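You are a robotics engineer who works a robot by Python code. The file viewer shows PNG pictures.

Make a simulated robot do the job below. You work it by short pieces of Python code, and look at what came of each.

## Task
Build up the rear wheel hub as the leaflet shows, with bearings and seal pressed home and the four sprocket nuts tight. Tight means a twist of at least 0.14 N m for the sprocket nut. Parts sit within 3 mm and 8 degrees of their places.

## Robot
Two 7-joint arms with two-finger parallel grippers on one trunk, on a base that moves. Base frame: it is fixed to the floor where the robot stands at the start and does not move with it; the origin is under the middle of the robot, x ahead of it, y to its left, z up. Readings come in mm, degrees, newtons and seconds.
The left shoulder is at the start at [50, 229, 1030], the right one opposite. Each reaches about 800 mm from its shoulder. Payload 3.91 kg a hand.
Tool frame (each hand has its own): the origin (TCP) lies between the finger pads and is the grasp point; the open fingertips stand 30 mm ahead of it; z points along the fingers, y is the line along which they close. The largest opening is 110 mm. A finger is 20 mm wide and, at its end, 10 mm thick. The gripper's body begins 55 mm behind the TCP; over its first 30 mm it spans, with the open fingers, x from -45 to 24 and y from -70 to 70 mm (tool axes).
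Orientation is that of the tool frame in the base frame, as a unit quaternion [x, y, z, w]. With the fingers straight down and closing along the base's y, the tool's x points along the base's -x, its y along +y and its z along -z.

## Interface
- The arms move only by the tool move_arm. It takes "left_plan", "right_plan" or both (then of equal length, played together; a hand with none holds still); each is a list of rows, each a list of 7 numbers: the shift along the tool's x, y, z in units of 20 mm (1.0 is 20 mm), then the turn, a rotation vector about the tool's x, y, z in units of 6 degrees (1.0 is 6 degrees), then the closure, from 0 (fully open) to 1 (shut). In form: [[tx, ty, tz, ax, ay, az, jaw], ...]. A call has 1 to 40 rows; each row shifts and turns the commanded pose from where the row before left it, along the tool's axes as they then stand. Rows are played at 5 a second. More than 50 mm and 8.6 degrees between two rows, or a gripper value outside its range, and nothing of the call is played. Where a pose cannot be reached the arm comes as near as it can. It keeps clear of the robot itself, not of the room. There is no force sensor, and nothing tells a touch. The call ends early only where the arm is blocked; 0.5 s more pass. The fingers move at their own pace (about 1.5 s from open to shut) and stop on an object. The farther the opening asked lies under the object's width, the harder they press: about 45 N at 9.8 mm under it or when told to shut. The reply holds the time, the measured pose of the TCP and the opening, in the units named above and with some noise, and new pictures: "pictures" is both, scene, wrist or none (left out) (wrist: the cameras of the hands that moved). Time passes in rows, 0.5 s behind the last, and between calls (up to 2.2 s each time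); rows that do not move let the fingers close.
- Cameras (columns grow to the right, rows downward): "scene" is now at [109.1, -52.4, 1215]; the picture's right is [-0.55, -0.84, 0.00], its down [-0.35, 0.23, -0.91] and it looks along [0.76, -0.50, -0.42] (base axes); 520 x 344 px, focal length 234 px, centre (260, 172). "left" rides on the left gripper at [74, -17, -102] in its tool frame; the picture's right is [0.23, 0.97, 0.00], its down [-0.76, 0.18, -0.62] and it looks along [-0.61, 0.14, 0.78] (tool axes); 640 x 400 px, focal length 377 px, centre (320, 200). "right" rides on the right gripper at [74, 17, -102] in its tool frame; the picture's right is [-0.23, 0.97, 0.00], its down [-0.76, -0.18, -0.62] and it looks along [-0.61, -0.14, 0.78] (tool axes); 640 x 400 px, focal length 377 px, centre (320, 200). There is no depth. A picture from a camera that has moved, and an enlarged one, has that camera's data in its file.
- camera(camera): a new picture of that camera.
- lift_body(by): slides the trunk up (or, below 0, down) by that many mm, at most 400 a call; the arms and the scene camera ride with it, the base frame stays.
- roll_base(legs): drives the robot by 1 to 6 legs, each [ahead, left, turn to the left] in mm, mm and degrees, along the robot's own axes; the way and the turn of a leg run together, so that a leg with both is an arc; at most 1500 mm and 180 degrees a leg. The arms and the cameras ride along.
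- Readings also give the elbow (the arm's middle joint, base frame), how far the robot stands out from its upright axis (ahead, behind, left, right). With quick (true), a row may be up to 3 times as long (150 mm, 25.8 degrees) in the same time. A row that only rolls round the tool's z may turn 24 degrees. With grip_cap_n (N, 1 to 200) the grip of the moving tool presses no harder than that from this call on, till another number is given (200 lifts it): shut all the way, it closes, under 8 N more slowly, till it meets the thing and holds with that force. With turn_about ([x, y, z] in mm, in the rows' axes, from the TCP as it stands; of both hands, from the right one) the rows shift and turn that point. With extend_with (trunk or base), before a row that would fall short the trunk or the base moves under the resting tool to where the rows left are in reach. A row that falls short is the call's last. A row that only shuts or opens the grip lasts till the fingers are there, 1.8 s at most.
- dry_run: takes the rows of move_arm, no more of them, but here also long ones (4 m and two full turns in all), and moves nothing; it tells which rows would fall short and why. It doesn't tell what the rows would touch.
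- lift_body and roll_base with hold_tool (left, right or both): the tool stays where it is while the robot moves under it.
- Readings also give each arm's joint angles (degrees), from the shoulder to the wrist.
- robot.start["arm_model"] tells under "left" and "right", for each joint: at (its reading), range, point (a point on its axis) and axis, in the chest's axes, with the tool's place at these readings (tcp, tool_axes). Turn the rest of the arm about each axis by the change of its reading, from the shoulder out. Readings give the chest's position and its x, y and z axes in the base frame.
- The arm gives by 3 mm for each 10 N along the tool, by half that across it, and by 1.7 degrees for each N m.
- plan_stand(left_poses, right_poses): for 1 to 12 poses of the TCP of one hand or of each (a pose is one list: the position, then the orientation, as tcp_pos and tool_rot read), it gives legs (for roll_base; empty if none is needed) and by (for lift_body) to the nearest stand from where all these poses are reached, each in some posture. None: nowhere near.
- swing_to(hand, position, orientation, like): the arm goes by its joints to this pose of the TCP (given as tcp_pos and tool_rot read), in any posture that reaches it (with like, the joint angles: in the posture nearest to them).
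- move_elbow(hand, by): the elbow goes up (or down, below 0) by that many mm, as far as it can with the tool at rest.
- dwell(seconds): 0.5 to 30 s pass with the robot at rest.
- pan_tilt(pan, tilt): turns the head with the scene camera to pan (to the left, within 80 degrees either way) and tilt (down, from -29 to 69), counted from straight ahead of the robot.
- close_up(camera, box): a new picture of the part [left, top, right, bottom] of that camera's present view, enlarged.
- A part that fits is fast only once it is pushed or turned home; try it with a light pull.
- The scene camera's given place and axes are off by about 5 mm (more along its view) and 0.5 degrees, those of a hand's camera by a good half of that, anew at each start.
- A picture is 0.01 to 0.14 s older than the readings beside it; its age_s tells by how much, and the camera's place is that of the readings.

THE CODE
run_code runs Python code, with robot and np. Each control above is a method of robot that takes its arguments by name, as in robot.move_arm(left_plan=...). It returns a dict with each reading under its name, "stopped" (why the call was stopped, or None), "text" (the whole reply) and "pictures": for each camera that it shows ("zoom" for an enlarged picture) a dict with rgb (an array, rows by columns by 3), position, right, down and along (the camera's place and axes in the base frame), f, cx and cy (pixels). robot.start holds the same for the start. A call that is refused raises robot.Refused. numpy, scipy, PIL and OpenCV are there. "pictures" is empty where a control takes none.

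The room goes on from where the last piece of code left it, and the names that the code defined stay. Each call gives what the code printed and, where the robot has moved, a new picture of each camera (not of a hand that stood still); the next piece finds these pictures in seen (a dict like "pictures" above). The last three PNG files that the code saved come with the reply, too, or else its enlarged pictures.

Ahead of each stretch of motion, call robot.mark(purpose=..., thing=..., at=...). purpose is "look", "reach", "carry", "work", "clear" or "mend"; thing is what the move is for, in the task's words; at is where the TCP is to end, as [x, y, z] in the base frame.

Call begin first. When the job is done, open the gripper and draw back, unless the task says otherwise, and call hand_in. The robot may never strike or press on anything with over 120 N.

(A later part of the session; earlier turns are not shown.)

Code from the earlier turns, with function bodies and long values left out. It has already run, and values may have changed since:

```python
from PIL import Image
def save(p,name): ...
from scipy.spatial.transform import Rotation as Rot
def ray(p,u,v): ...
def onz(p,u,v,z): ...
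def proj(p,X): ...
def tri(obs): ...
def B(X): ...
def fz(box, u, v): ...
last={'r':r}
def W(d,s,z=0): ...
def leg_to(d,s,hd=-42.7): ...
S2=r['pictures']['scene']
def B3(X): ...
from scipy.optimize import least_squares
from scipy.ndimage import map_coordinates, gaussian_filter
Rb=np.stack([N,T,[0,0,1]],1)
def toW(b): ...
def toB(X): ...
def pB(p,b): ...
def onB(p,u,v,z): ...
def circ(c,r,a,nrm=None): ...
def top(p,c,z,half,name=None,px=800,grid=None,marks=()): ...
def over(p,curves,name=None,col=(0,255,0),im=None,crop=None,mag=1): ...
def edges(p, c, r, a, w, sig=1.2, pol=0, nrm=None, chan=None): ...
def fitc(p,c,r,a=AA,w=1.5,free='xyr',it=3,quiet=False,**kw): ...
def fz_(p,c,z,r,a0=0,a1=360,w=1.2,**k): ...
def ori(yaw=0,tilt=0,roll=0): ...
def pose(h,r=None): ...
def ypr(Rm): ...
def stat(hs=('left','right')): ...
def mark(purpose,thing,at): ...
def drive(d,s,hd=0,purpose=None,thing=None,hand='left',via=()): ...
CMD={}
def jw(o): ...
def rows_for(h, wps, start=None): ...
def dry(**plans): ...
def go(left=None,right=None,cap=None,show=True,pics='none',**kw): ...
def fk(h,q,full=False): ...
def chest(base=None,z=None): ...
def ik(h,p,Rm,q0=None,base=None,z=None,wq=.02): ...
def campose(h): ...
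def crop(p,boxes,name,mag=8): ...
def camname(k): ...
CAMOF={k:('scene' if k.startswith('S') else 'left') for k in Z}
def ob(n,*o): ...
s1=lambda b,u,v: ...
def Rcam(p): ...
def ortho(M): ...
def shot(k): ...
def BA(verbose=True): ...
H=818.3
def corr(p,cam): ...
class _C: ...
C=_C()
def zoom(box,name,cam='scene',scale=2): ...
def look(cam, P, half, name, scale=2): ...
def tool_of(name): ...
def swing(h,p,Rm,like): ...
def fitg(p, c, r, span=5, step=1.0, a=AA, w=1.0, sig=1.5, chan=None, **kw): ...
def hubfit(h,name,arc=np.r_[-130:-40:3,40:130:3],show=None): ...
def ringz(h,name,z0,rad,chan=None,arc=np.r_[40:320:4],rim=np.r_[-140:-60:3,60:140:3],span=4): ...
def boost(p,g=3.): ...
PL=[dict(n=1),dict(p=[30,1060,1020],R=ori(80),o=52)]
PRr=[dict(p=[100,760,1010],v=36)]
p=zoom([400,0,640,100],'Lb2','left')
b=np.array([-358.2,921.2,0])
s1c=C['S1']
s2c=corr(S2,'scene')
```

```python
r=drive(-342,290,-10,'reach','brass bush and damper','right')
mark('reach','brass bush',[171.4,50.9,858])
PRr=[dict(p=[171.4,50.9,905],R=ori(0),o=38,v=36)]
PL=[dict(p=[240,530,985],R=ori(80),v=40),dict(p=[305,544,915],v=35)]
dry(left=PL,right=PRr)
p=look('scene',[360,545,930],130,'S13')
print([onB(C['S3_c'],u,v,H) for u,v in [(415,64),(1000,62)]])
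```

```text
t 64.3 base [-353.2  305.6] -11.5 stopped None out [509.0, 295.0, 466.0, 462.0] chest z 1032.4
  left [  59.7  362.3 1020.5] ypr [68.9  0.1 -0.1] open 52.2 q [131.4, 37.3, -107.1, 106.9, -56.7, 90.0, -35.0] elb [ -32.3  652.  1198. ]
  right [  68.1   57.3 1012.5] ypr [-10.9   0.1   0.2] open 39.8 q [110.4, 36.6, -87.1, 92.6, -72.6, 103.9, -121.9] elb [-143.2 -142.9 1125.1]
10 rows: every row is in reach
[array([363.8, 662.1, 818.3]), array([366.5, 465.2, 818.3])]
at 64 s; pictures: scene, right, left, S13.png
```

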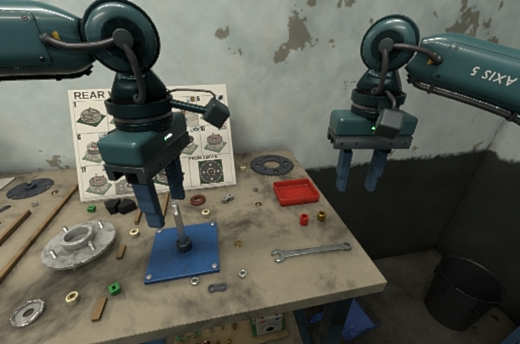

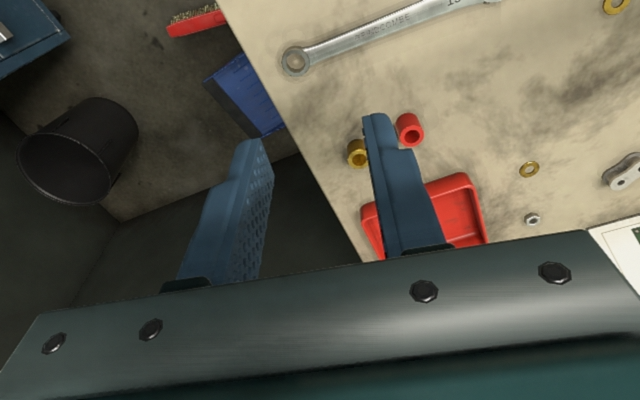

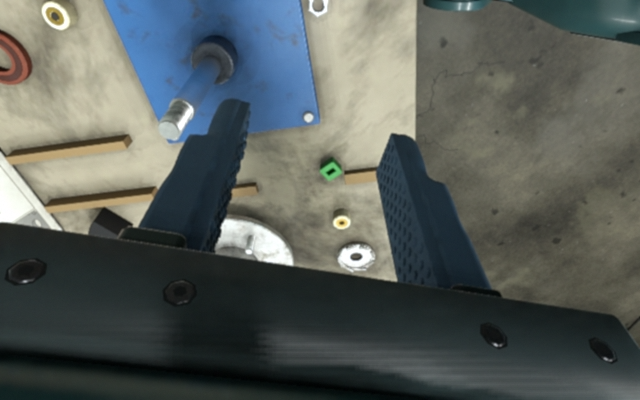

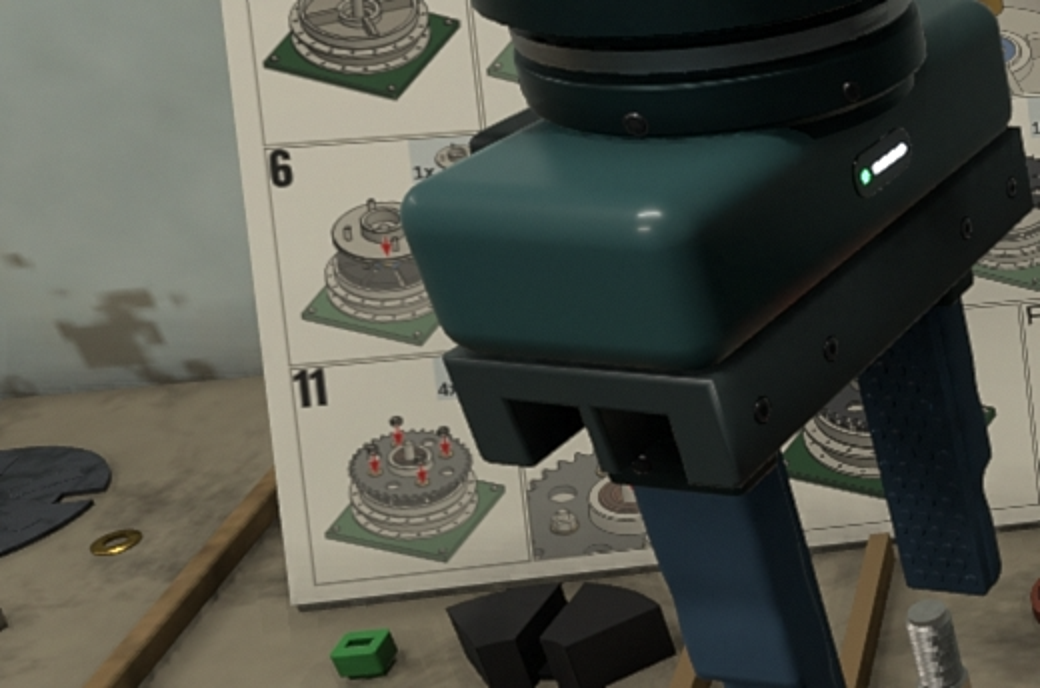

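```python
o,d=ray(s2c,273,78);o1,d1=ray(s1c,318,91.5)
X,e=tri([(s2c,273,78),(s1c,318,91.5)]);print(toB(X),e)
X,e=tri([(s2c,397.5,77),(s1c,419,100)]);print(toB(X),e)
def damper_pts(sh,step=2.):
    ri,ro,hw,eo=sh; P=[];Nn=[]
    for sg in (1,-1):
        u=np.array([np.cos(np.pi/4),sg*np.sin(np.pi/4)]); n=np.array([-np.sin(np.pi/4),sg*np.cos(np.pi/4)])
        for t in np.linspace(.08,.92,14):
            a=np.arcsin(hw/ro)+t*(np.pi/4-np.arcsin(eo/ro)-np.arcsin(hw/ro)); v=np.array([np.cos(a),sg*np.sin(a)]); P.append(ro*v);Nn.append(v)
            P.append([np.sqrt(ri**2-hw**2)*(1-t)+t*np.sqrt(ro**2-hw**2),sg*hw]);Nn.append([0,-sg])
            P.append(u*(np.sqrt(ri**2-eo**2)*(1-t)+t*np.sqrt(ro**2-eo**2))-n*eo);Nn.append(n)
        for t in np.linspace(.15,.85,6):
            a=np.arcsin(hw/ri)+t*(np.pi/4-np.arcsin(eo/ri)-np.arcsin(hw/ri)); v=np.array([np.cos(a),sg*np.sin(a)]); P.append(ri*v);Nn.append(-v)
    return np.array(P),np.array(Nn)
def place2(P2,x):
    a=np.radians(x[3]); M=np.array([[np.cos(a),-np.sin(a)],[np.sin(a),np.cos(a)]]); return np.c_[P2@M.T+x[:2],np.full(len(P2),x[2])],M
def fitshape(p,fun,sh,x,free=(0,1,3),fsh=False,ws=(3,1.5,.8,.6),gam=.5,quiet=False,mask=None):
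    # plane outline (points, normals) at pose x=(d,s,z,angle), fitted to picture edges
    img=255*(np.asarray(p['rgb'])/255.)**gam; chs=[gaussian_filter(img[...,i],1.5) for i in range(3)]
    x=np.array(x,float); sh=np.array(sh,float); free=list(free); oo=toB(p['position'])
    for w in ws:
        P2,N2=fun(sh); P3,M=place2(P2,x); N3=np.c_[N2@M.T,np.zeros(len(N2))]; t=np.linspace(-w,w,41)
        uv=pB(p,P3[:,None]+N3[:,None]*t[None,:,None])
        ins=(uv.min((1,2))>2)&(uv[...,0].max(1)<img.shape[1]-2)&(uv[...,1].max(1)<img.shape[0]-2)
        if mask is not None: ins&=mask(P2,P3)
        g=np.sqrt(sum(np.gradient(map_coordinates(c,[uv[...,1]-.5,uv[...,0]-.5],order=1),axis=1)**2 for c in chs)); g=gaussian_filter(g,(0,1))
        i=g.argmax(1); ok=ins&(i>0)&(i<40); e=uv[np.arange(len(i)),i][ok]; dd=np.array([ray(p,*q)[1] for q in e])@Rb
        def res(y):
            xx=x.copy();xx[free]=y[:len(free)]; ss=y[len(free):] if fsh else sh
            P2,N2=fun(ss); P3,M=place2(P2[ok],xx); Q=oo+dd*((xx[2]-oo[2])/dd[:,2])[:,None]
            return ((Q-P3)[:,:2]*(N2[ok]@M.T)).sum(1)
        s=least_squares(res,np.r_[x[free],sh] if fsh else x[free],loss='cauchy',f_scale=w/6)
        x[free]=s.x[:len(free)]; sh=s.x[len(free):] if fsh else sh
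    if not quiet: print('shape',np.array2string(x,precision=2),np.array2string(sh,precision=2),'n',ok.sum(),'mad %.2f'%np.median(abs(s.fun)))
    return x,sh
DS=[26,60.5,4.7,4]
xD,s_=fitshape(C['L_dD'],damper_pts,DS,[265.5,551.8,842.3,-10],fsh=True)
xC,s_=fitshape(C['R_dC'],damper_pts,DS,[134.5,780.5,842.3,101],fsh=True)
xA,DS=fitshape(C['L_dA'],damper_pts,DS,[117.5,1456,842.3,79],fsh=True)
over(boost(C['L_dD']),[place2(damper_pts(DS)[0],xD)[0]],'a')
```

```text
[ 494.5  660.6 1085.9] [array([-0. ,  0.2]), array([ 0. , -0.1])]
[ 505.6  241.5 1086. ] [array([-0. ,  0.1]), array([ 0. , -0.1])]
shape [265.28 552.34 842.3  -10.37] [26.83 60.99  4.57  3.77] n 94 mad 0.04
shape [134.53 781.1  842.3  101.73] [25.98 60.    4.26  3.1 ] n 91 mad 0.05
shape [ 117.56 1455.67  842.3    79.8 ] [26.76 61.02  4.61  3.92] n 95 mad 0.05
at 64 s; pictures: a.png
```

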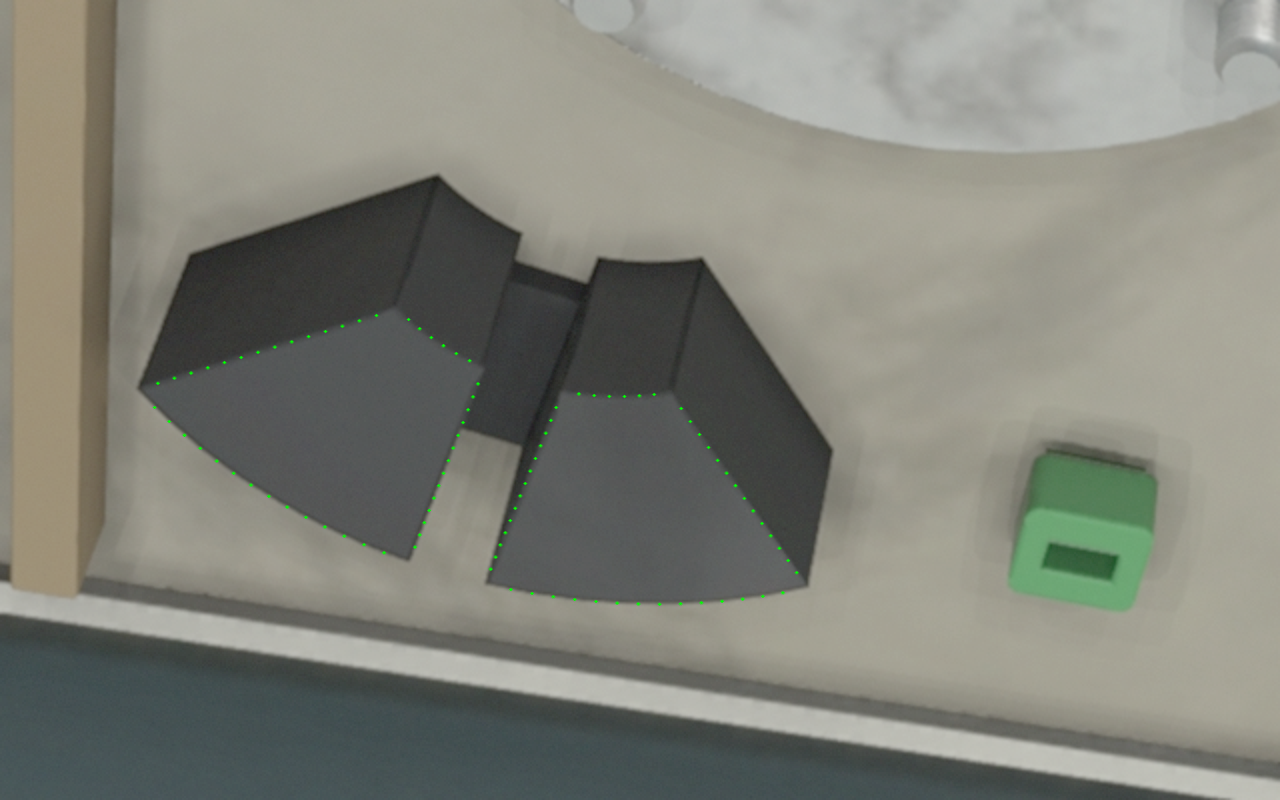

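```python
DS=np.array([26.4,60.7,4.5,3.6])
def dgrip(x): a=np.radians(x[3]); return np.array([x[0]+42.4*np.cos(a),x[1]+42.4*np.sin(a),x[2]])
gD=dgrip(xD)
PRr=[dict(p=[171.4,50.9,900],R=ori(0),o=38,v=24)]
PL=[dict(p=[240,530,990],R=ori(79.6),v=42),dict(p=[gD[0]-3,gD[1],935],v=42),dict(p=[gD[0],gD[1],898],v=30)]
mark('reach','brass bush and far damper',[171.4,50.9,859])
r=go(left=PL,right=PRr)
p=look('right',[171.4,50.9,838.5],35,'Rh12'); cB,_=fitg(p,[171.4,50.9,838.5],6.4); dR=cB-tool_of('Rh12')[0]; print(dR)
p=look('left',gD,50,'Lh13'); x,s_=fitshape(p,damper_pts,DS,xD,fsh=True);x,_=fitshape(p,damper_pts,DS,x,free=(0,1,2,3)); dL=dgrip(x)-tool_of('Lh13')[0]; print(dL,x[3]+90-ypr(tool_of('Lh13')[1])[0])
over(boost(p),[place2(damper_pts(DS)[0],x)[0]],'Lh13')
```

```text
t 67.0 base [-353.2  306. ] -11.5 stopped None out [656.0, 295.0, 469.0, 408.0] chest z 1033.2
  left [307.1 545.5 896.5] ypr [79.8 -0.1 -0.1] open 52.2 q [106.2, 36.9, -115.1, 50.7, -70.3, 86.6, -78.6] elb [  20.6  639.3 1097.2]
  right [172.5  47.6 899.5] ypr [-0. -0.  0.] open 37.9 q [97.5, 25.4, -92.0, 69.5, -84.1, 93.5, -147.1] elb [ -94.4  -97.8 1071. ]
   reading - aim [ 0.1  0.7 -1.5]
   reading - aim [ 1.1 -3.3 -0.5]
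circle [172.56  50.66 838.5 ] dia 12.69 n 60 mad 0.01
[ -0.3   2.2 -60.6]
code46:12: RuntimeWarning: invalid value encountered in sqrt
  P.append(u*(np.sqrt(ri**2-eo**2)*(1-t)+t*np.sqrt(ro**2-eo**2))-n*eo);Nn.append(n)
code46:14: RuntimeWarning: invalid value encountered in arcsin
  a=np.arcsin(hw/ri)+t*(np.pi/4-np.arcsin(eo/ri)-np.arcsin(hw/ri)); v=np.array([np.cos(a),sg*np.sin(a)]); P.append(ri*v);Nn.append(-v)
code46:10: RuntimeWarning: invalid value encountered in arcsin
  a=np.arcsin(hw/ro)+t*(np.pi/4-np.arcsin(eo/ro)-np.arcsin(hw/ro)); v=np.array([np.cos(a),sg*np.sin(a)]); P.append(ro*v);Nn.append(v)
shape [263.23 551.07 842.3  -10.05] [26.62 60.81  4.52  3.67] n 90 mad 0.06
shape [263.35 550.8  842.51  -9.91] [26.4 60.7  4.5  3.6] n 94 mad 0.07
[  0.6  -0.9 -54.1] 0.4446601540394539
at 67 s; pictures: scene, right, left, Rh12.png, Lh13.png
```

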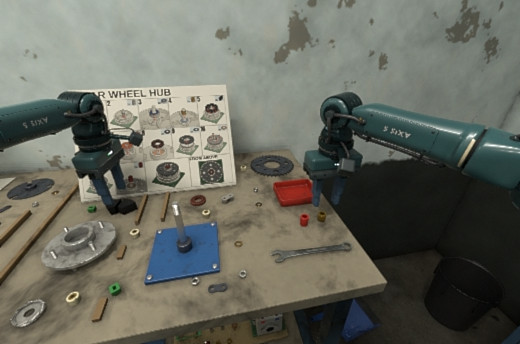

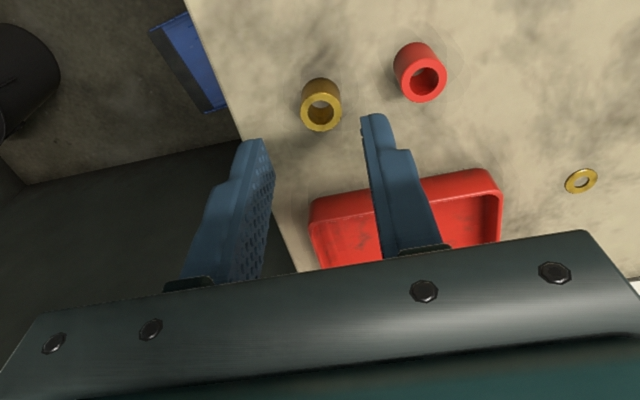

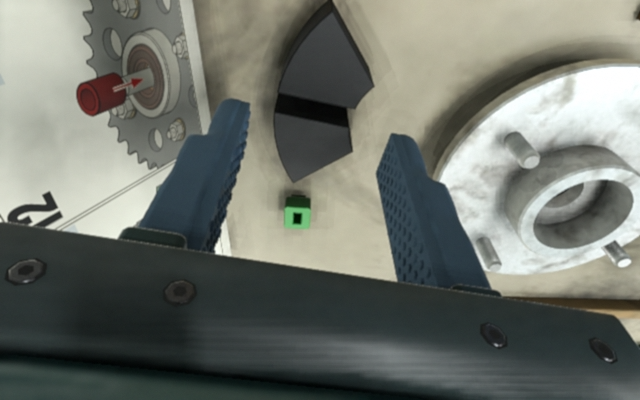

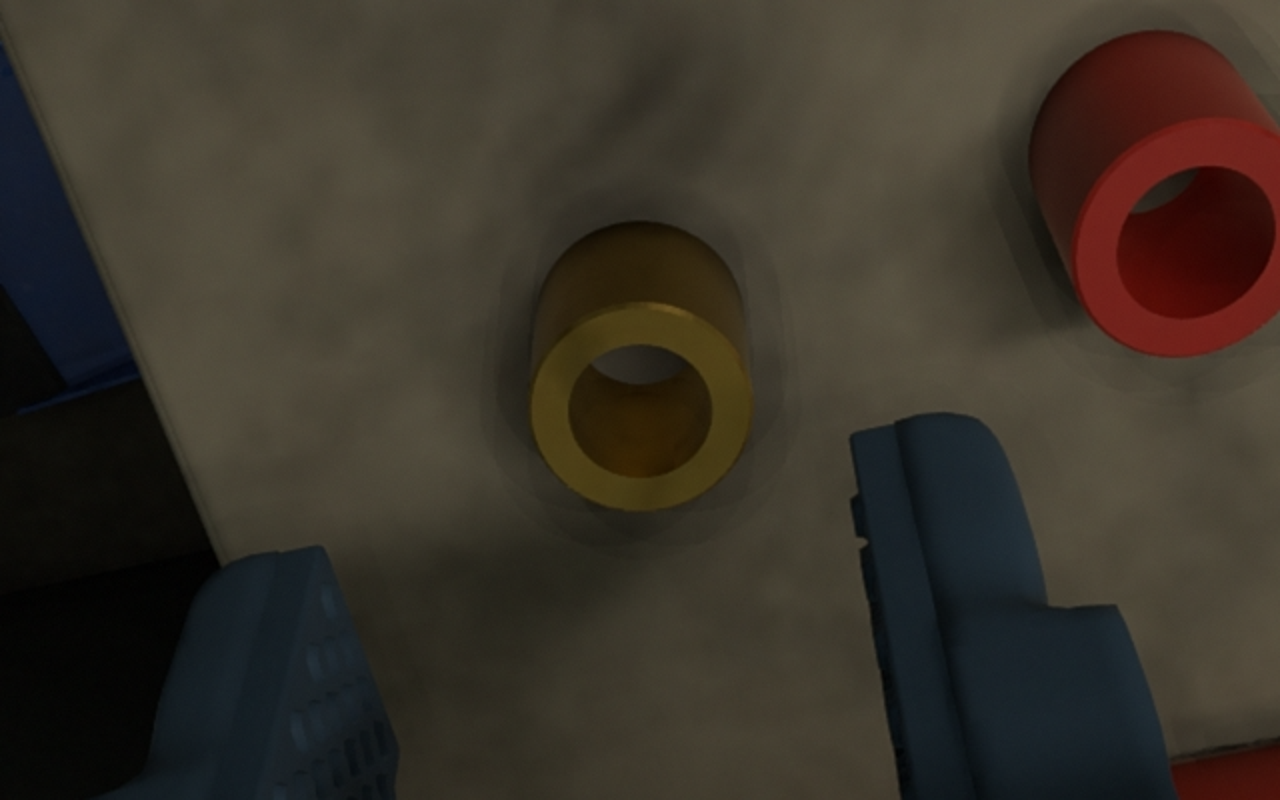

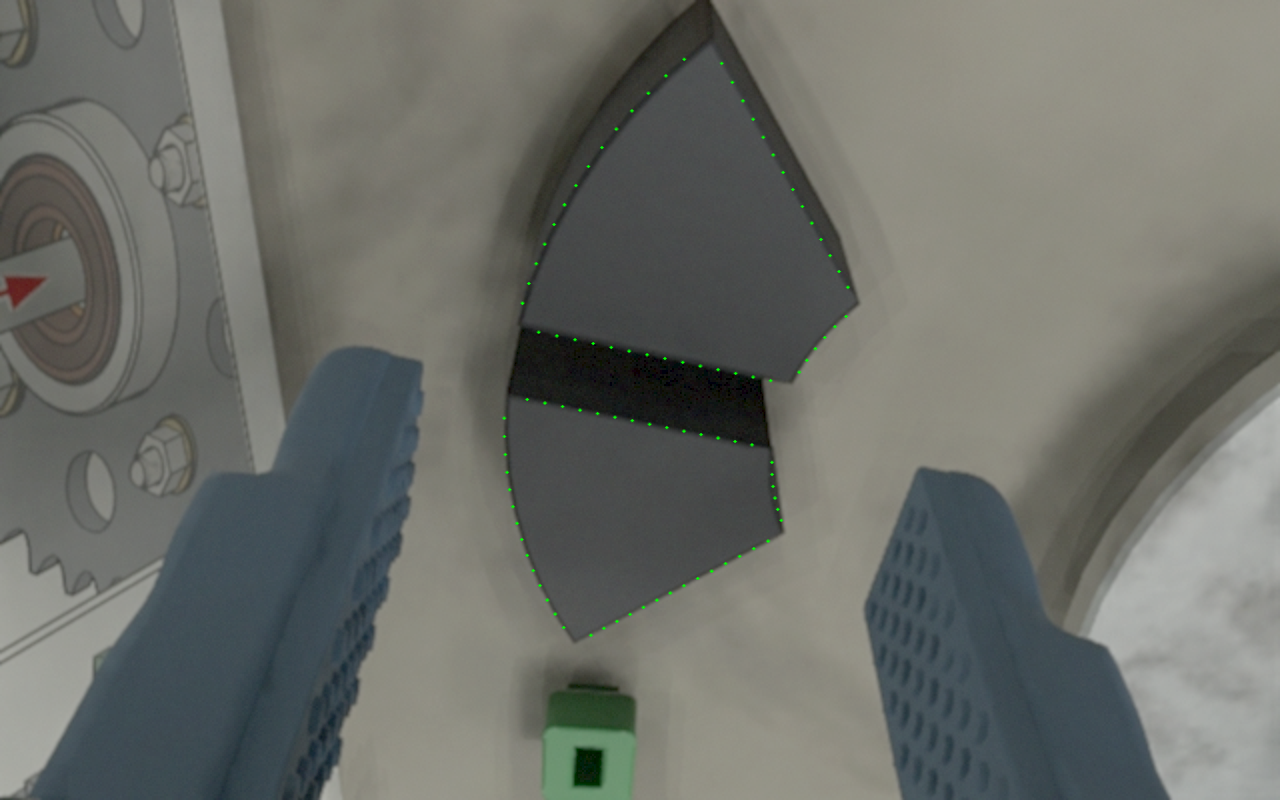

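```python
r=go(left=[dict(d=[dL[0],dL[1],-16],n=1,R=CMD['left'][1]@Rot.from_euler('z',-.4,degrees=True).as_matrix(),o=48),dict(d=[0,0,-16.6],n=2)],right=[dict(d=[dR[0]+.5,dR[1],-22],n=1,o=33),dict(d=[0,0,-22.3],n=2)])
p=look('right',[171.4,50.9,838.5],35,'Rh13'); cB,_=fitg(p,[171.4,50.9,838.5],6.39,free='xyz'); dR=cB-tool_of('Rh13')[0]; print(dR)
p=look('left',gD,55,'Lh14'); x,_=fitshape(p,damper_pts,DS,x,free=(0,1,2,3)); dL=dgrip(x)-tool_of('Lh14')[0]; print(dL,x[3]+90-ypr(tool_of('Lh14')[1])[0])
if abs(dR[:2]).max()<2.5 and abs(dL[:2]).max()<2.5:
    r=go(left=[dict(d=[dL[0],dL[1],np.clip(dL[2]+21.5,-2,2)],n=1,o=43),dict(n=1,o=0)],right=[dict(d=[dR[0],dR[1],0],n=1,o=27),dict(n=1,o=0)],cap=25)
    p=look('left',gD,55,'Lh15'); x,_=fitshape(p,damper_pts,DS,x,free=(0,1,2,3)); print(dgrip(x)-tool_of('Lh15')[0],x[3]+90-ypr(tool_of('Lh15')[1])[0])
```

```text
t 67.9 base [-353.2  306. ] -11.5 stopped None out [655.0, 295.0, 472.0, 409.0] chest z 1033.2
  left [306.6 546.6 865.5] ypr [80.3 -0.1 -0.1] open 48.1 q [103.2, 37.7, -115.2, 52.0, -71.0, 83.2, -77.5] elb [  21.5  644.1 1083.2]
  right [171.8  52.  856.2] ypr [-0. -0.  0.] open 32.7 q [93.3, 25.4, -93.4, 70.6, -86.5, 89.2, -146.3] elb [ -89.5  -98.1 1049.5]
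   reading - aim [-1.   2.8  0.1]
   reading - aim [ 0.2 -1.1  0.5]
circle [172.4   50.82 838.91] dia 12.78 n 60 mad 0.01
[  0.4  -1.5 -17.2]
shape [263.25 552.3  841.27 -10.17] [26.4 60.7  4.5  3.6] n 95 mad 0.08
[  1.2  -1.6 -22.7] -0.34062324555281975
t 69.4 base [-353.2  306. ] -11.5 stopped None out [657.0, 295.0, 470.0, 409.0] chest z 1033.1
  left [307.9 543.2 864.3] ypr [80.1 -0.1 -0.1] open 35.5 q [102.9, 37.1, -115.1, 51.4, -70.9, 83.2, -77.6] elb [  23.8  636.9 1083.9]
  right [171.6  50.9 857.4] ypr [-0. -0.  0.] open 18.8 q [93.3, 25.5, -93.3, 70.4, -86.5, 89.2, -146.5] elb [ -89.5  -98.1 1049.5]
   reading - aim [-0.9  1.   0.1]
   reading - aim [-0.4 -0.7  1.7]
shape [263.58 552.77 842.07 -10.25] [26.4 60.7  4.5  3.6] n 84 mad 0.08
[  0.    1.  -21.2] -0.30710930963689975
at 69 s; pictures: scene, right, left, Rh13.png, Lh14.png, Lh15.png
```

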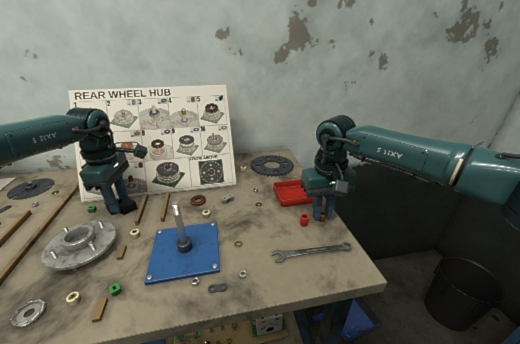

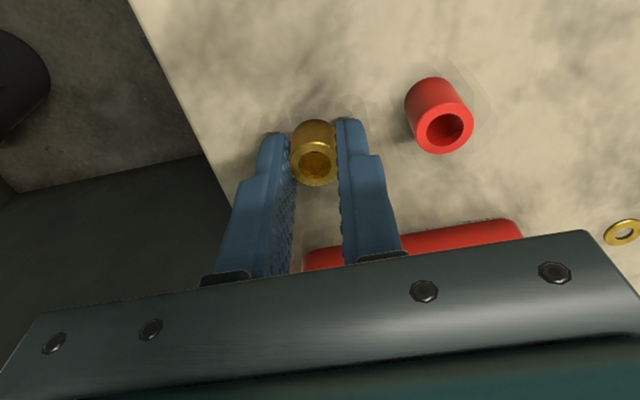

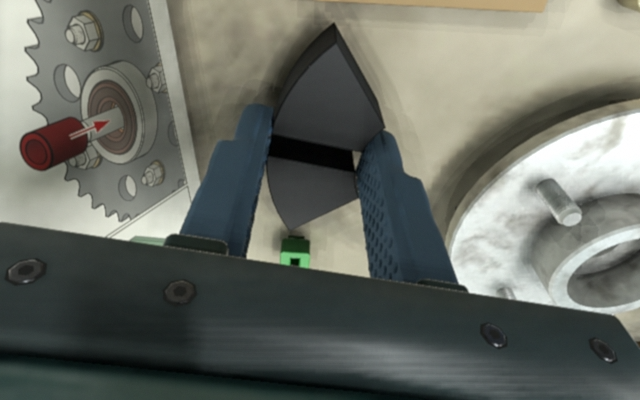

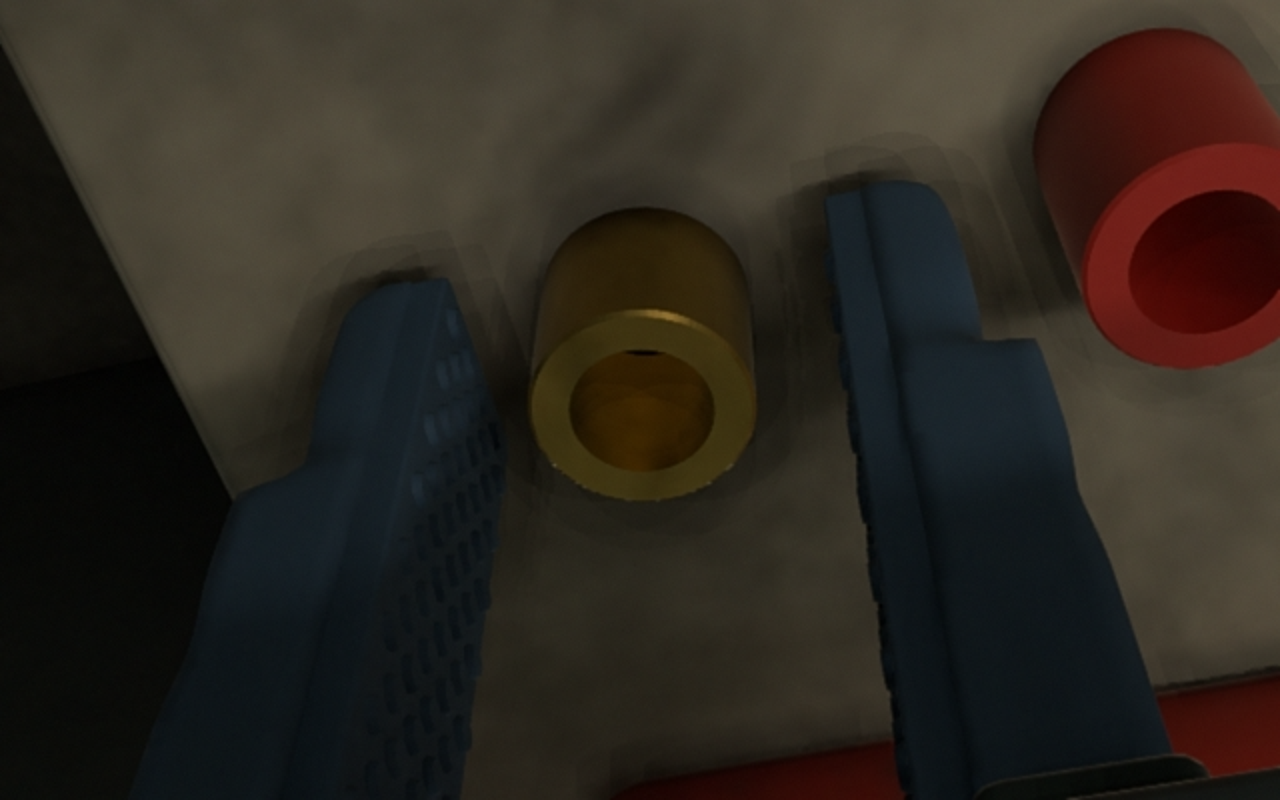

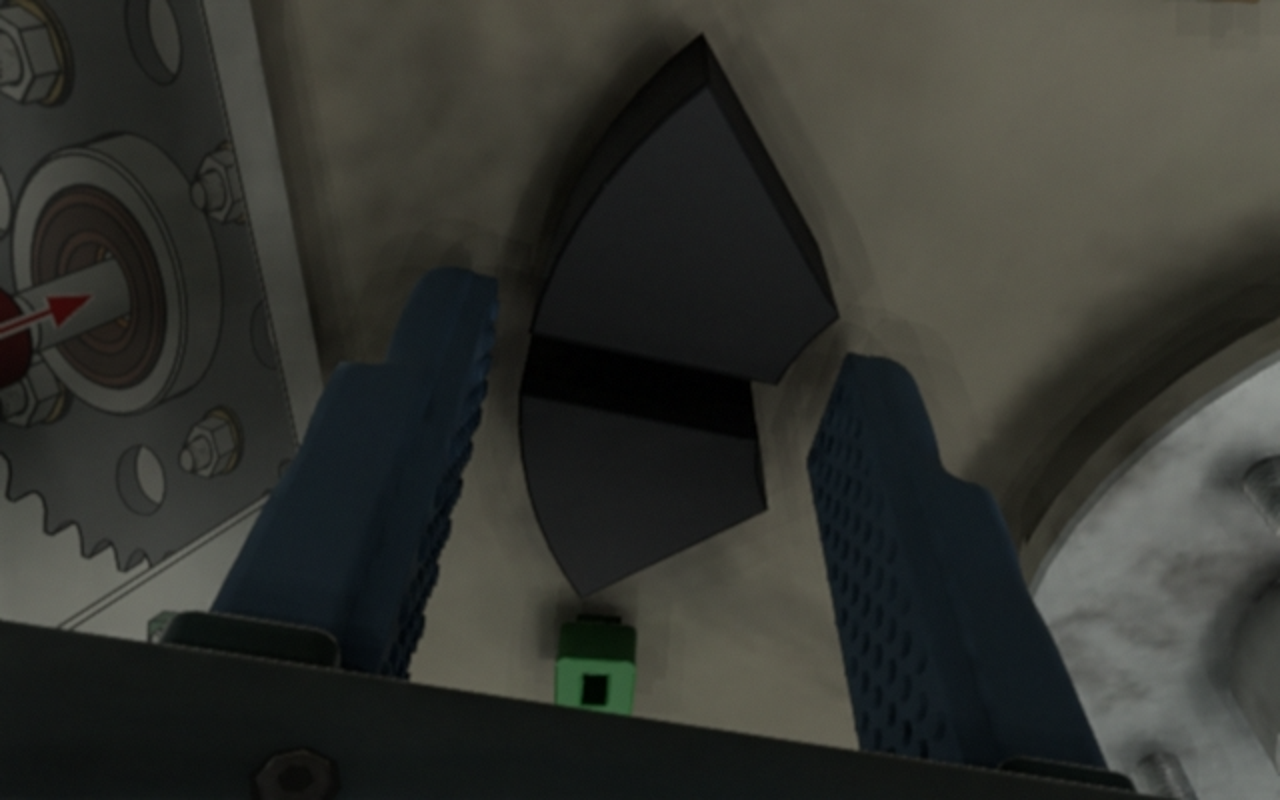

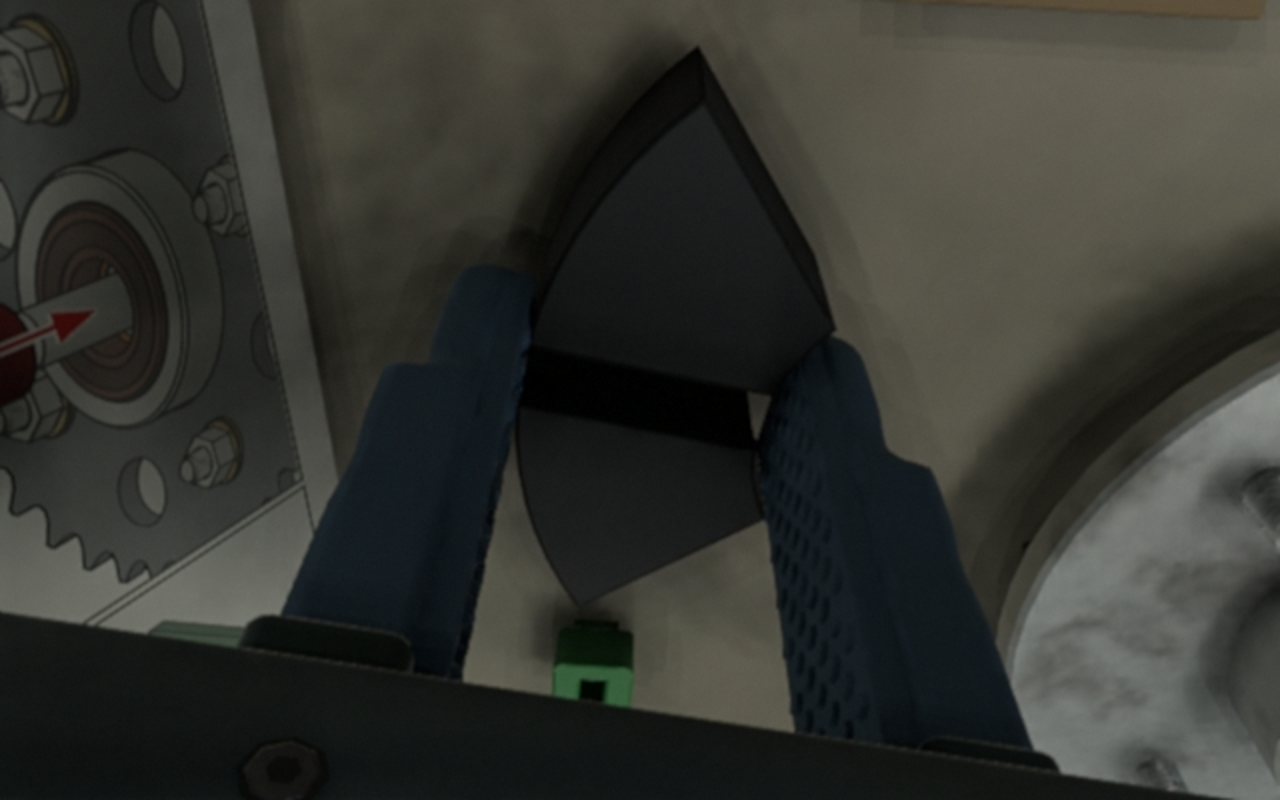

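```python
mark('carry','brass bush and damper',[110,170,1015])
r=go(left=[dict(d=[-3,0,40],n=2),dict(p=[230,520,990]),dict(p=[150,480,1020],R=ori(90))],right=[dict(d=[0,0,40],n=2),dict(p=[80,170,1015],R=ori(0),v=30)])
top(boost(C['S_l']),[350,1490],842.3,60,'a')
P,Rm=pose('left'); p=look('left',P+[0,0,-22],55,'Lh16'); t,Rt=tool_of('Lh16'); x,_=fitshape(p,damper_pts,DS,[t[0]-42.4,t[1]+1,t[2]-21.3,0],free=(0,1,2,3)); print(dgrip(x)-t)
```

```text
t 71.7 base [-353.2  306. ] -11.5 stopped None out [518.0, 295.0, 522.0, 376.0] chest z 1033.0
  left [ 149.3  479.8 1017.7] ypr [89.9 -0.1  0. ] open 35.4 q [129.8, 49.1, -113.2, 93.9, -64.3, 96.4, -37.7] elb [ -47.7  705.2 1164.8]
  right [  79.5  171.3 1012.8] ypr [-0.   0.  -0.1] open 18.8 q [109.5, 19.7, -85.2, 86.7, -72.0, 102.1, -121.6] elb [ -92.6  -67.3 1137.4]
   reading - aim [-0.7 -0.2 -2.3]
   reading - aim [-0.5  1.3 -2.2]
shape [104.47 481.51 995.59  -0.11] [26.4 60.7  4.5  3.6] n 84 mad 0.07
[ -0.3   1.5 -21.7]
at 72 s; pictures: scene, right, left, a.png, Lh16.png
```

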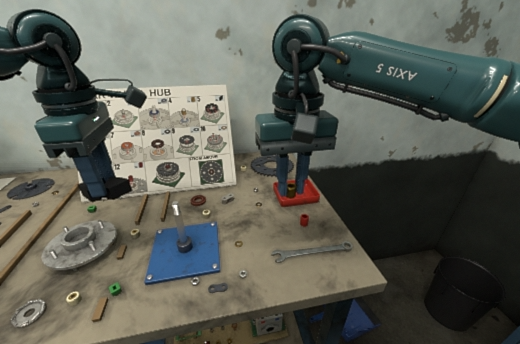

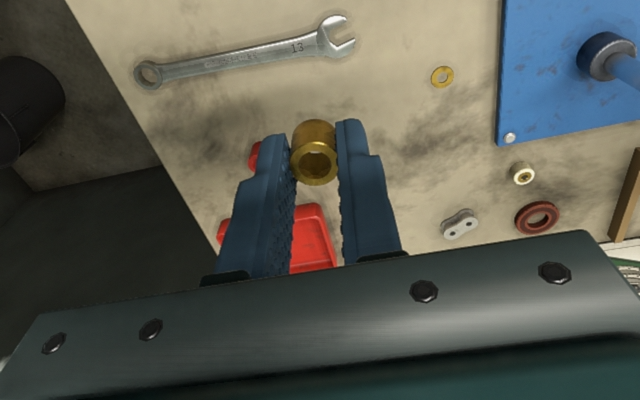

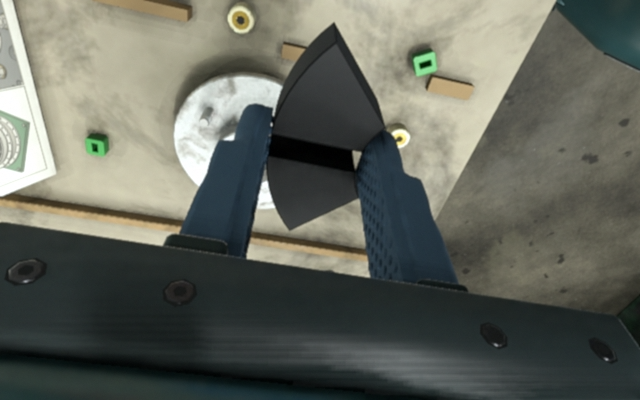

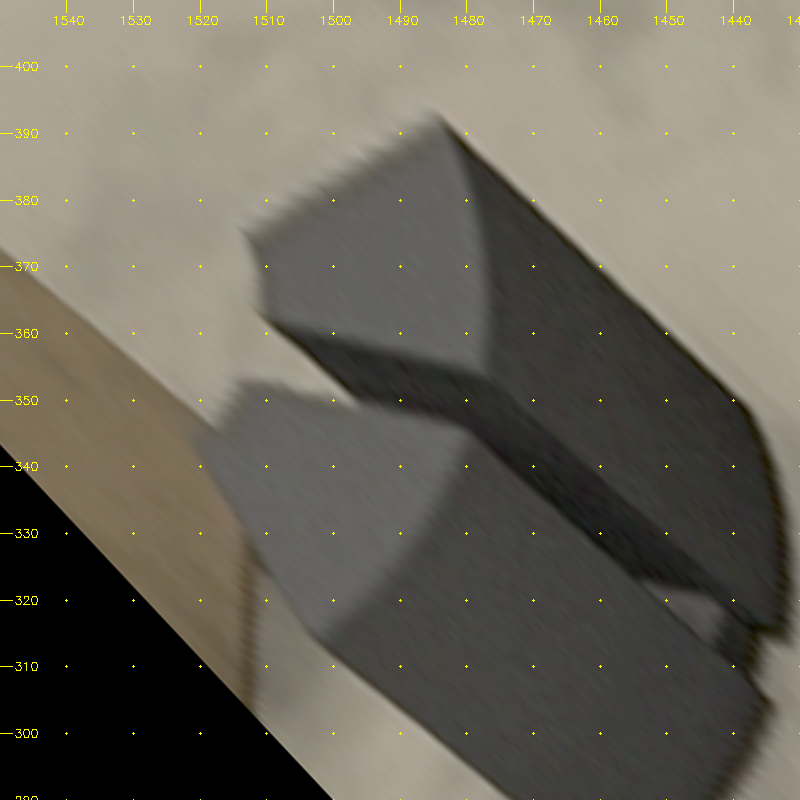

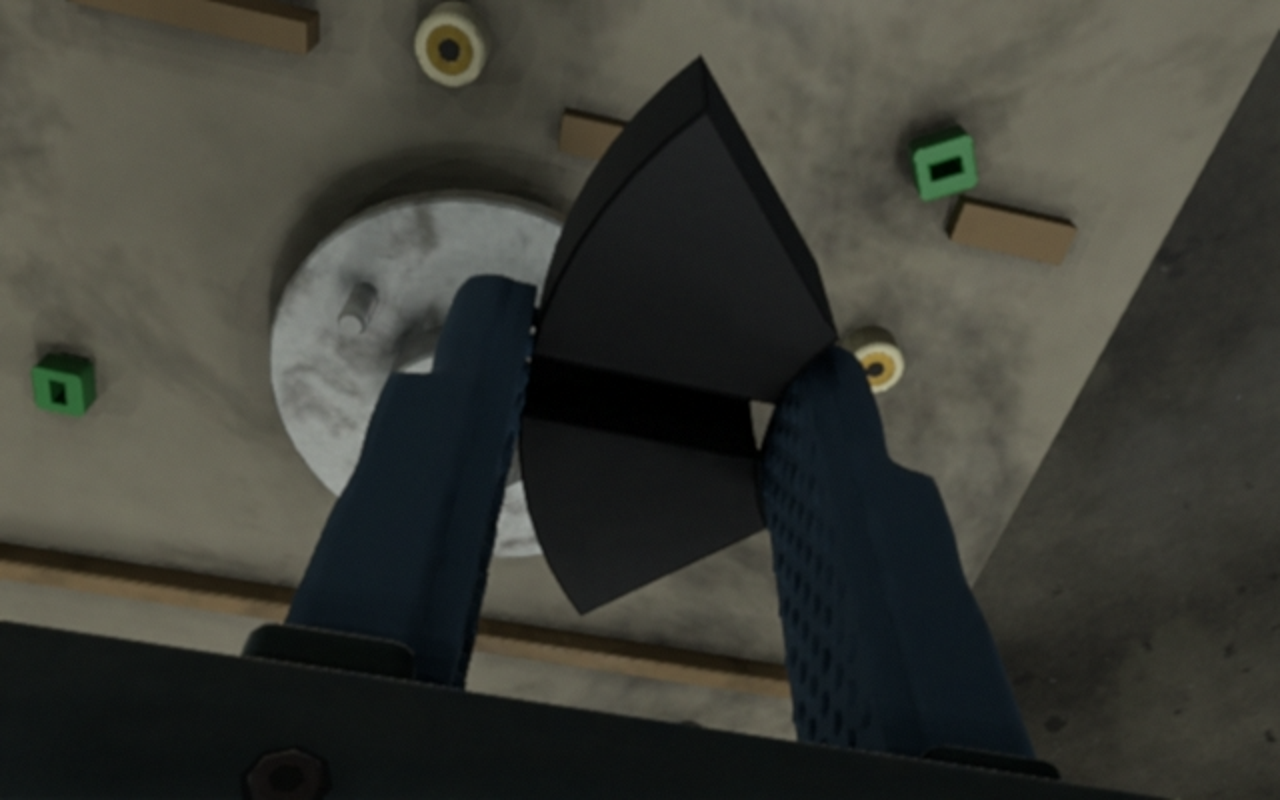

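```python
xB,_=fitshape(C['S_l'],damper_pts,DS,[363.5,1537.5,842.3,-103.4]); gB=dgrip(xB); gA=dgrip(xA); gC=dgrip(xC); print(gA,gB,gC)
QL=[110,30,-105,70,-70,90,-100];QR=[105,10,-90,60,-78,95,-120]
def chk(base,tasks,z=None):
    print('base',base)
    for n,h,P,yaw in tasks:
        q0=np.array(QL if h=='left' else QR,float); q0[6]=np.clip(-120+(yaw if h=='left' else -yaw),-170,170)
        q,e,el=ik(h,P,ori(*yaw) if isinstance(yaw,tuple) else ori(yaw),q0,base=base,z=z); print('  ',n,h,q.round(0),'err %.1f'%e)
tasks=[('hub','right',[108,1061,915],0),('hubhi','right',[108,1061,1005],0),('pocketL','right',[108,1104,913],0),('pocketLhi','right',[108,1104,1000],0),('C','right',gC+[0,0,22],11.7),('far','left',[150,1061,913],90),('near','left',[66,1061,913],90),('pocketR','left',[108,1019,913],0),('A','left',gA+[0,0,22],-10),('B','left',gB+[0,0,22],-13),('Bhi','left',gB+[0,0,80],-13)]
for b in ([-345,1130,-30],[-340,1200,-22],[-340,1170,-25]): chk(b,tasks)
```

```text
shape [ 364.05 1537.37  842.3  -103.71] [26.4 60.7  4.5  3.6] n 70 mad 0.18
[ 125.1 1497.4  842.3] [ 354.  1496.2  842.3] [125.9 822.6 842.3]
base [-345, 1130, -30]
   hub right [ 101.  -17.  -90.   59.  -79.   93. -134.] err 0.0
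   hubhi right [ 110.  -20.  -84.   49.  -74.  101. -138.] err 0.0
   pocketL right [ 102.  -23.  -90.   55.  -79.   92. -132.] err 3.3
   pocketLhi right [ 114.  -23.  -90.   50.  -67.   95. -136.] err 9.1
   C right [  95.    8.  -95.   60.  -84.   89. -170.] err 0.0
   far left [ 113.   42. -108.  100.  -73.   85.   -5.] err 0.0
   near left [ 116.   42. -107.  116.  -72.   83.   10.] err 0.0
   pocketR left [ 114.   34. -107.  102.  -72.   83.  -87.] err 0.0
   A left [ 103.  117.  -93.  113.  -92.  100. -164.] err 0.0
   B left [ 111.   78. -113.   62.  -90.   86. -172.] err 32.4
   Bhi left [ 123.   76. -119.   61.  -90.   93. -172.] err 35.3
base [-340, 1200, -22]
   hub right [ 101.    6.  -91.   77.  -79.   92. -130.] err 0.0
   hubhi right [ 109.    3.  -86.   70.  -74.  101. -133.] err 0.0
   pocketL right [ 101.   -1.  -91.   74.  -79.   92. -127.] err 0.0
   pocketLhi right [ 109.   -3.  -86.   67.  -74.  100. -130.] err 0.0
   C right [  92.   28.  -88.   69.  -90.   93. -172.] err 2.0
   far left [ 109.   17. -105.   80.  -70.   85.   -9.] err 0.0
   near left [ 113.   18. -104.   96.  -69.   81.    6.] err 0.0
   pocketR left [ 109.   10. -104.   79.  -69.   84.  -92.] err 0.0
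   A left [ 109.   97. -102.  118.  -89.   96. -147.] err 0.0
   B left [  95.   59.  -94.   55.  -90.   90. -172.] err 12.3
   Bhi left [ 102.   58.  -95.   54.  -90.   97. -172.] err 14.7
base [-340, 1170, -25]
   hub right [ 101.   -3.  -91.   71.  -79.   92. -131.] err 0.0
   hubhi right [ 109.   -5.  -85.   64.  -74.  101. -134.] err 0.0
   pocketL right [ 101.  -10.  -90.   67.  -79.   92. -128.] err 0.0
   pocketLhi right [ 109.  -12.  -85.   60.  -74.  100. -131.] err 0.0
   C right [  96.   21.  -95.   67.  -84.   89. -171.] err 0.0
   far left [ 111.   27. -106.   89.  -71.   84.   -7.] err 0.0
   near left [ 114.   27. -105.  105.  -70.   81.    9.] err 0.0
   pocketR left [ 111.   20. -105.   90.  -70.   83.  -89.] err 0.0
   A left [ 106.  106.  -98.  117.  -90.   99. -153.] err 0.0
   B left [  98.   67.  -98.   59.  -90.   89. -172.] err 19.2
   Bhi left [ 107.   66. -100.   58.  -90.   96. -172.] err 21.7
at 72 s; pictures: none, as the robot has not moved
```

```python
tasks=[('hub','right',[108,1061,915],0),('pocketLhi','right',[108,1104,1000],0),('C','right',gC+[0,0,22],11.7),('Chi','right',gC+[0,0,80],11.7),('near','left',[66,1061,913],90),('pocketR','left',[108,1019,913],180),('A','left',gA+[0,0,22],-10),('B','left',gB+[0,0,22],167),('Bhi','left',gB+[0,0,80],167)]
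chk([-338,1150,-22],tasks)
r=drive(-336,1150,-22,'carry','brass bush and damper','right')
r=robot.pan_tilt(pan=24,tilt=32); last['r']=r
b=toB(r['robot x, y, heading'][:2]+[0]); chk([b[0],b[1],r['robot x, y, heading'][2]+42.7],tasks)
```

```text
base [-338, 1150, -22]
   hub right [ 101.   -1.  -91.   74.  -79.   92. -126.] err 0.0
   pocketLhi right [ 110.  -10.  -85.   62.  -73.  100. -127.] err 0.0
   C right [  96.   25.  -95.   73.  -84.   89. -165.] err 0.0
   Chi right [ 101.   24.  -92.   71.  -81.   95. -166.] err 0.0
   near left [ 114.   27. -105.  106.  -70.   81.    7.] err 0.0
   pocketR left [ 111.   19. -105.   91.  -70.   83.   89.] err 0.0
   A left [ 107.  103. -100.  114.  -90.   98. -156.] err 0.0
   B left [ 103.   58. -112.   44.  -77.   87.   -6.] err 0.0
   Bhi left [ 109.   56. -112.   41.  -79.   94.   -8.] err 0.0
t 79.1 base [-354.8 1140.7] -20.6 stopped None out [518.0, 295.0, 522.0, 376.0] chest z 1032.3
  left [ 168.6 1231.7 1017.2] ypr [80.9 -0.2  0.1] open 35.4 q [129.8, 49.1, -113.2, 93.8, -64.3, 96.4, -37.8] elb [  11.1 1484.7 1165.3]
  right [  53.   936.7 1011.7] ypr [-9.3 -0.   0. ] open 18.8 q [109.4, 19.7, -85.2, 86.7, -72.0, 102.0, -121.7] elb [-152.1  729.1 1132.6]
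base [np.float64(-354.79845907677736), np.float64(1140.8070315056696), -20.599999999999994]
   hub right [ 101.   -3.  -91.   69.  -79.   92. -128.] err 0.0
   pocketLhi right [ 109.  -12.  -86.   56.  -74.  100. -130.] err 0.0
   C right [  96.   23.  -95.   70.  -84.   89. -166.] err 0.0
   Chi right [ 101.   22.  -93.   68.  -81.   95. -167.] err 0.0
   near left [ 113.   27. -105.  103.  -71.   82.    3.] err 0.0
   pocketR left [ 111.   19. -105.   88.  -70.   84.   85.] err 0.0
   A left [ 108.   98. -101.  109.  -90.   97. -159.] err 0.0
   B left [  98.   48. -110.   26.  -75.   89.  -15.] err 0.0
   Bhi left [ 104.   44. -111.   19.  -76.   96.  -19.] err 0.1
at 80 s; pictures: scene, right, left
```

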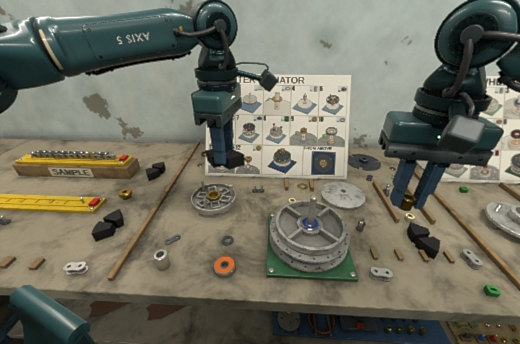

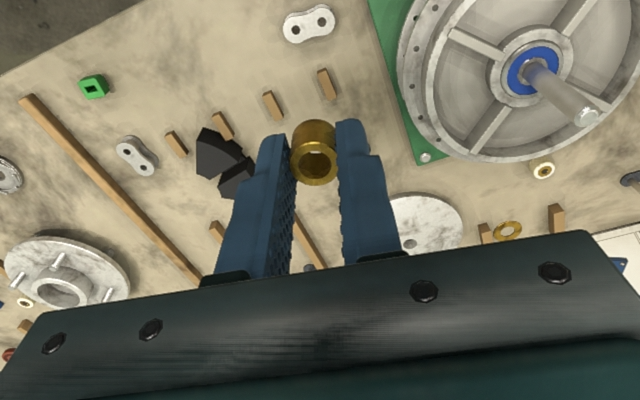

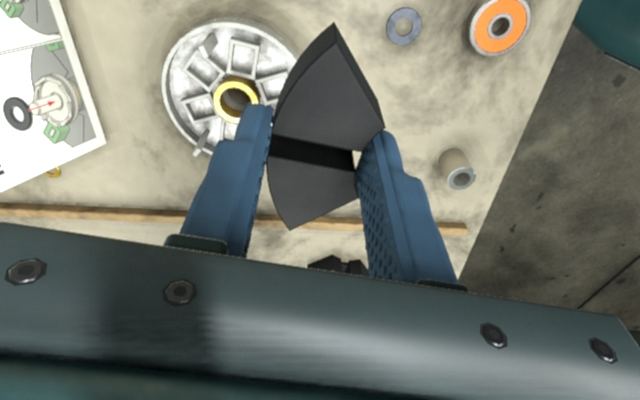

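```python
zoom([10,145,100,200],'Lbr','left'); zoom([175,140,235,180],'Sbr')
look('left',[36,1213,831],40,'L_or'); look('scene',gB,60,'S_dB')
P,Rm=pose('right'); p=look('right',P+[0,0,-17],30,'Rh14'); t,Rt=tool_of('Rh14'); c4,_=fitg(p,t+[0,0,-17],6.39,free='xyz',span=3); BR_IN=Rt.T@(c4-t); print(BR_IN)
mark('carry','brass bush',[108,1061,916])
r=go(left=[dict(p=[160,1270,1010],R=ori(90),n=3)],right=[dict(p=[104,1045,1000],R=ori(0)),dict(p=[108,1061,986],n=2)])
p,c2=hubfit('right','Rh15')
t,Rt=tool_of('Rh15'); tb=t+Rt@(BR_IN+[0,0,20]); print('bottom',tb,'hub',c2,'diff',c2[:2]-tb[:2],tb[2]-(c2[2]+61.7))
for n in ('Lbr','Sbr'): Image.open(n+'.png').save(n+'.png')
```

```text
circle [ 52.08 937.39 995.68] dia 12.78 n 57 mad 0.02
[ 0.3 -0.1 16.7]
t 81.9 base [-354.8 1140.8] -20.6 stopped None out [507.0, 295.0, 546.0, 295.0] chest z 1032.3
  left [ 161.9 1271.1 1011.2] ypr [90.   0.2  0.1] open 35.4 q [131.8, 55.9, -114.7, 98.5, -66.3, 97.7, -30.6] elb [  -3.8 1511.5 1152.8]
  right [ 107.5 1061.7  985.8] ypr [-0.1 -0.3 -0.1] open 18.8 q [106.8, -4.6, -86.1, 64.5, -75.7, 99.5, -129.4] elb [ -96.   846.5 1124.1]
   reading - aim [1.9 1.1 1.2]
   reading - aim [-0.5  0.7 -0.2]
circle [ 107.92 1061.64  882.23] dia 124.20 n 52 mad 0.05
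bottom [ 107.2 1062.5  949. ] hub [ 107.9 1061.6  882.2] diff [ 0.7 -0.9] 5.053192574945911
at 82 s; pictures: scene, right, left, Rh15.png, Lbr.png, Sbr.png
```

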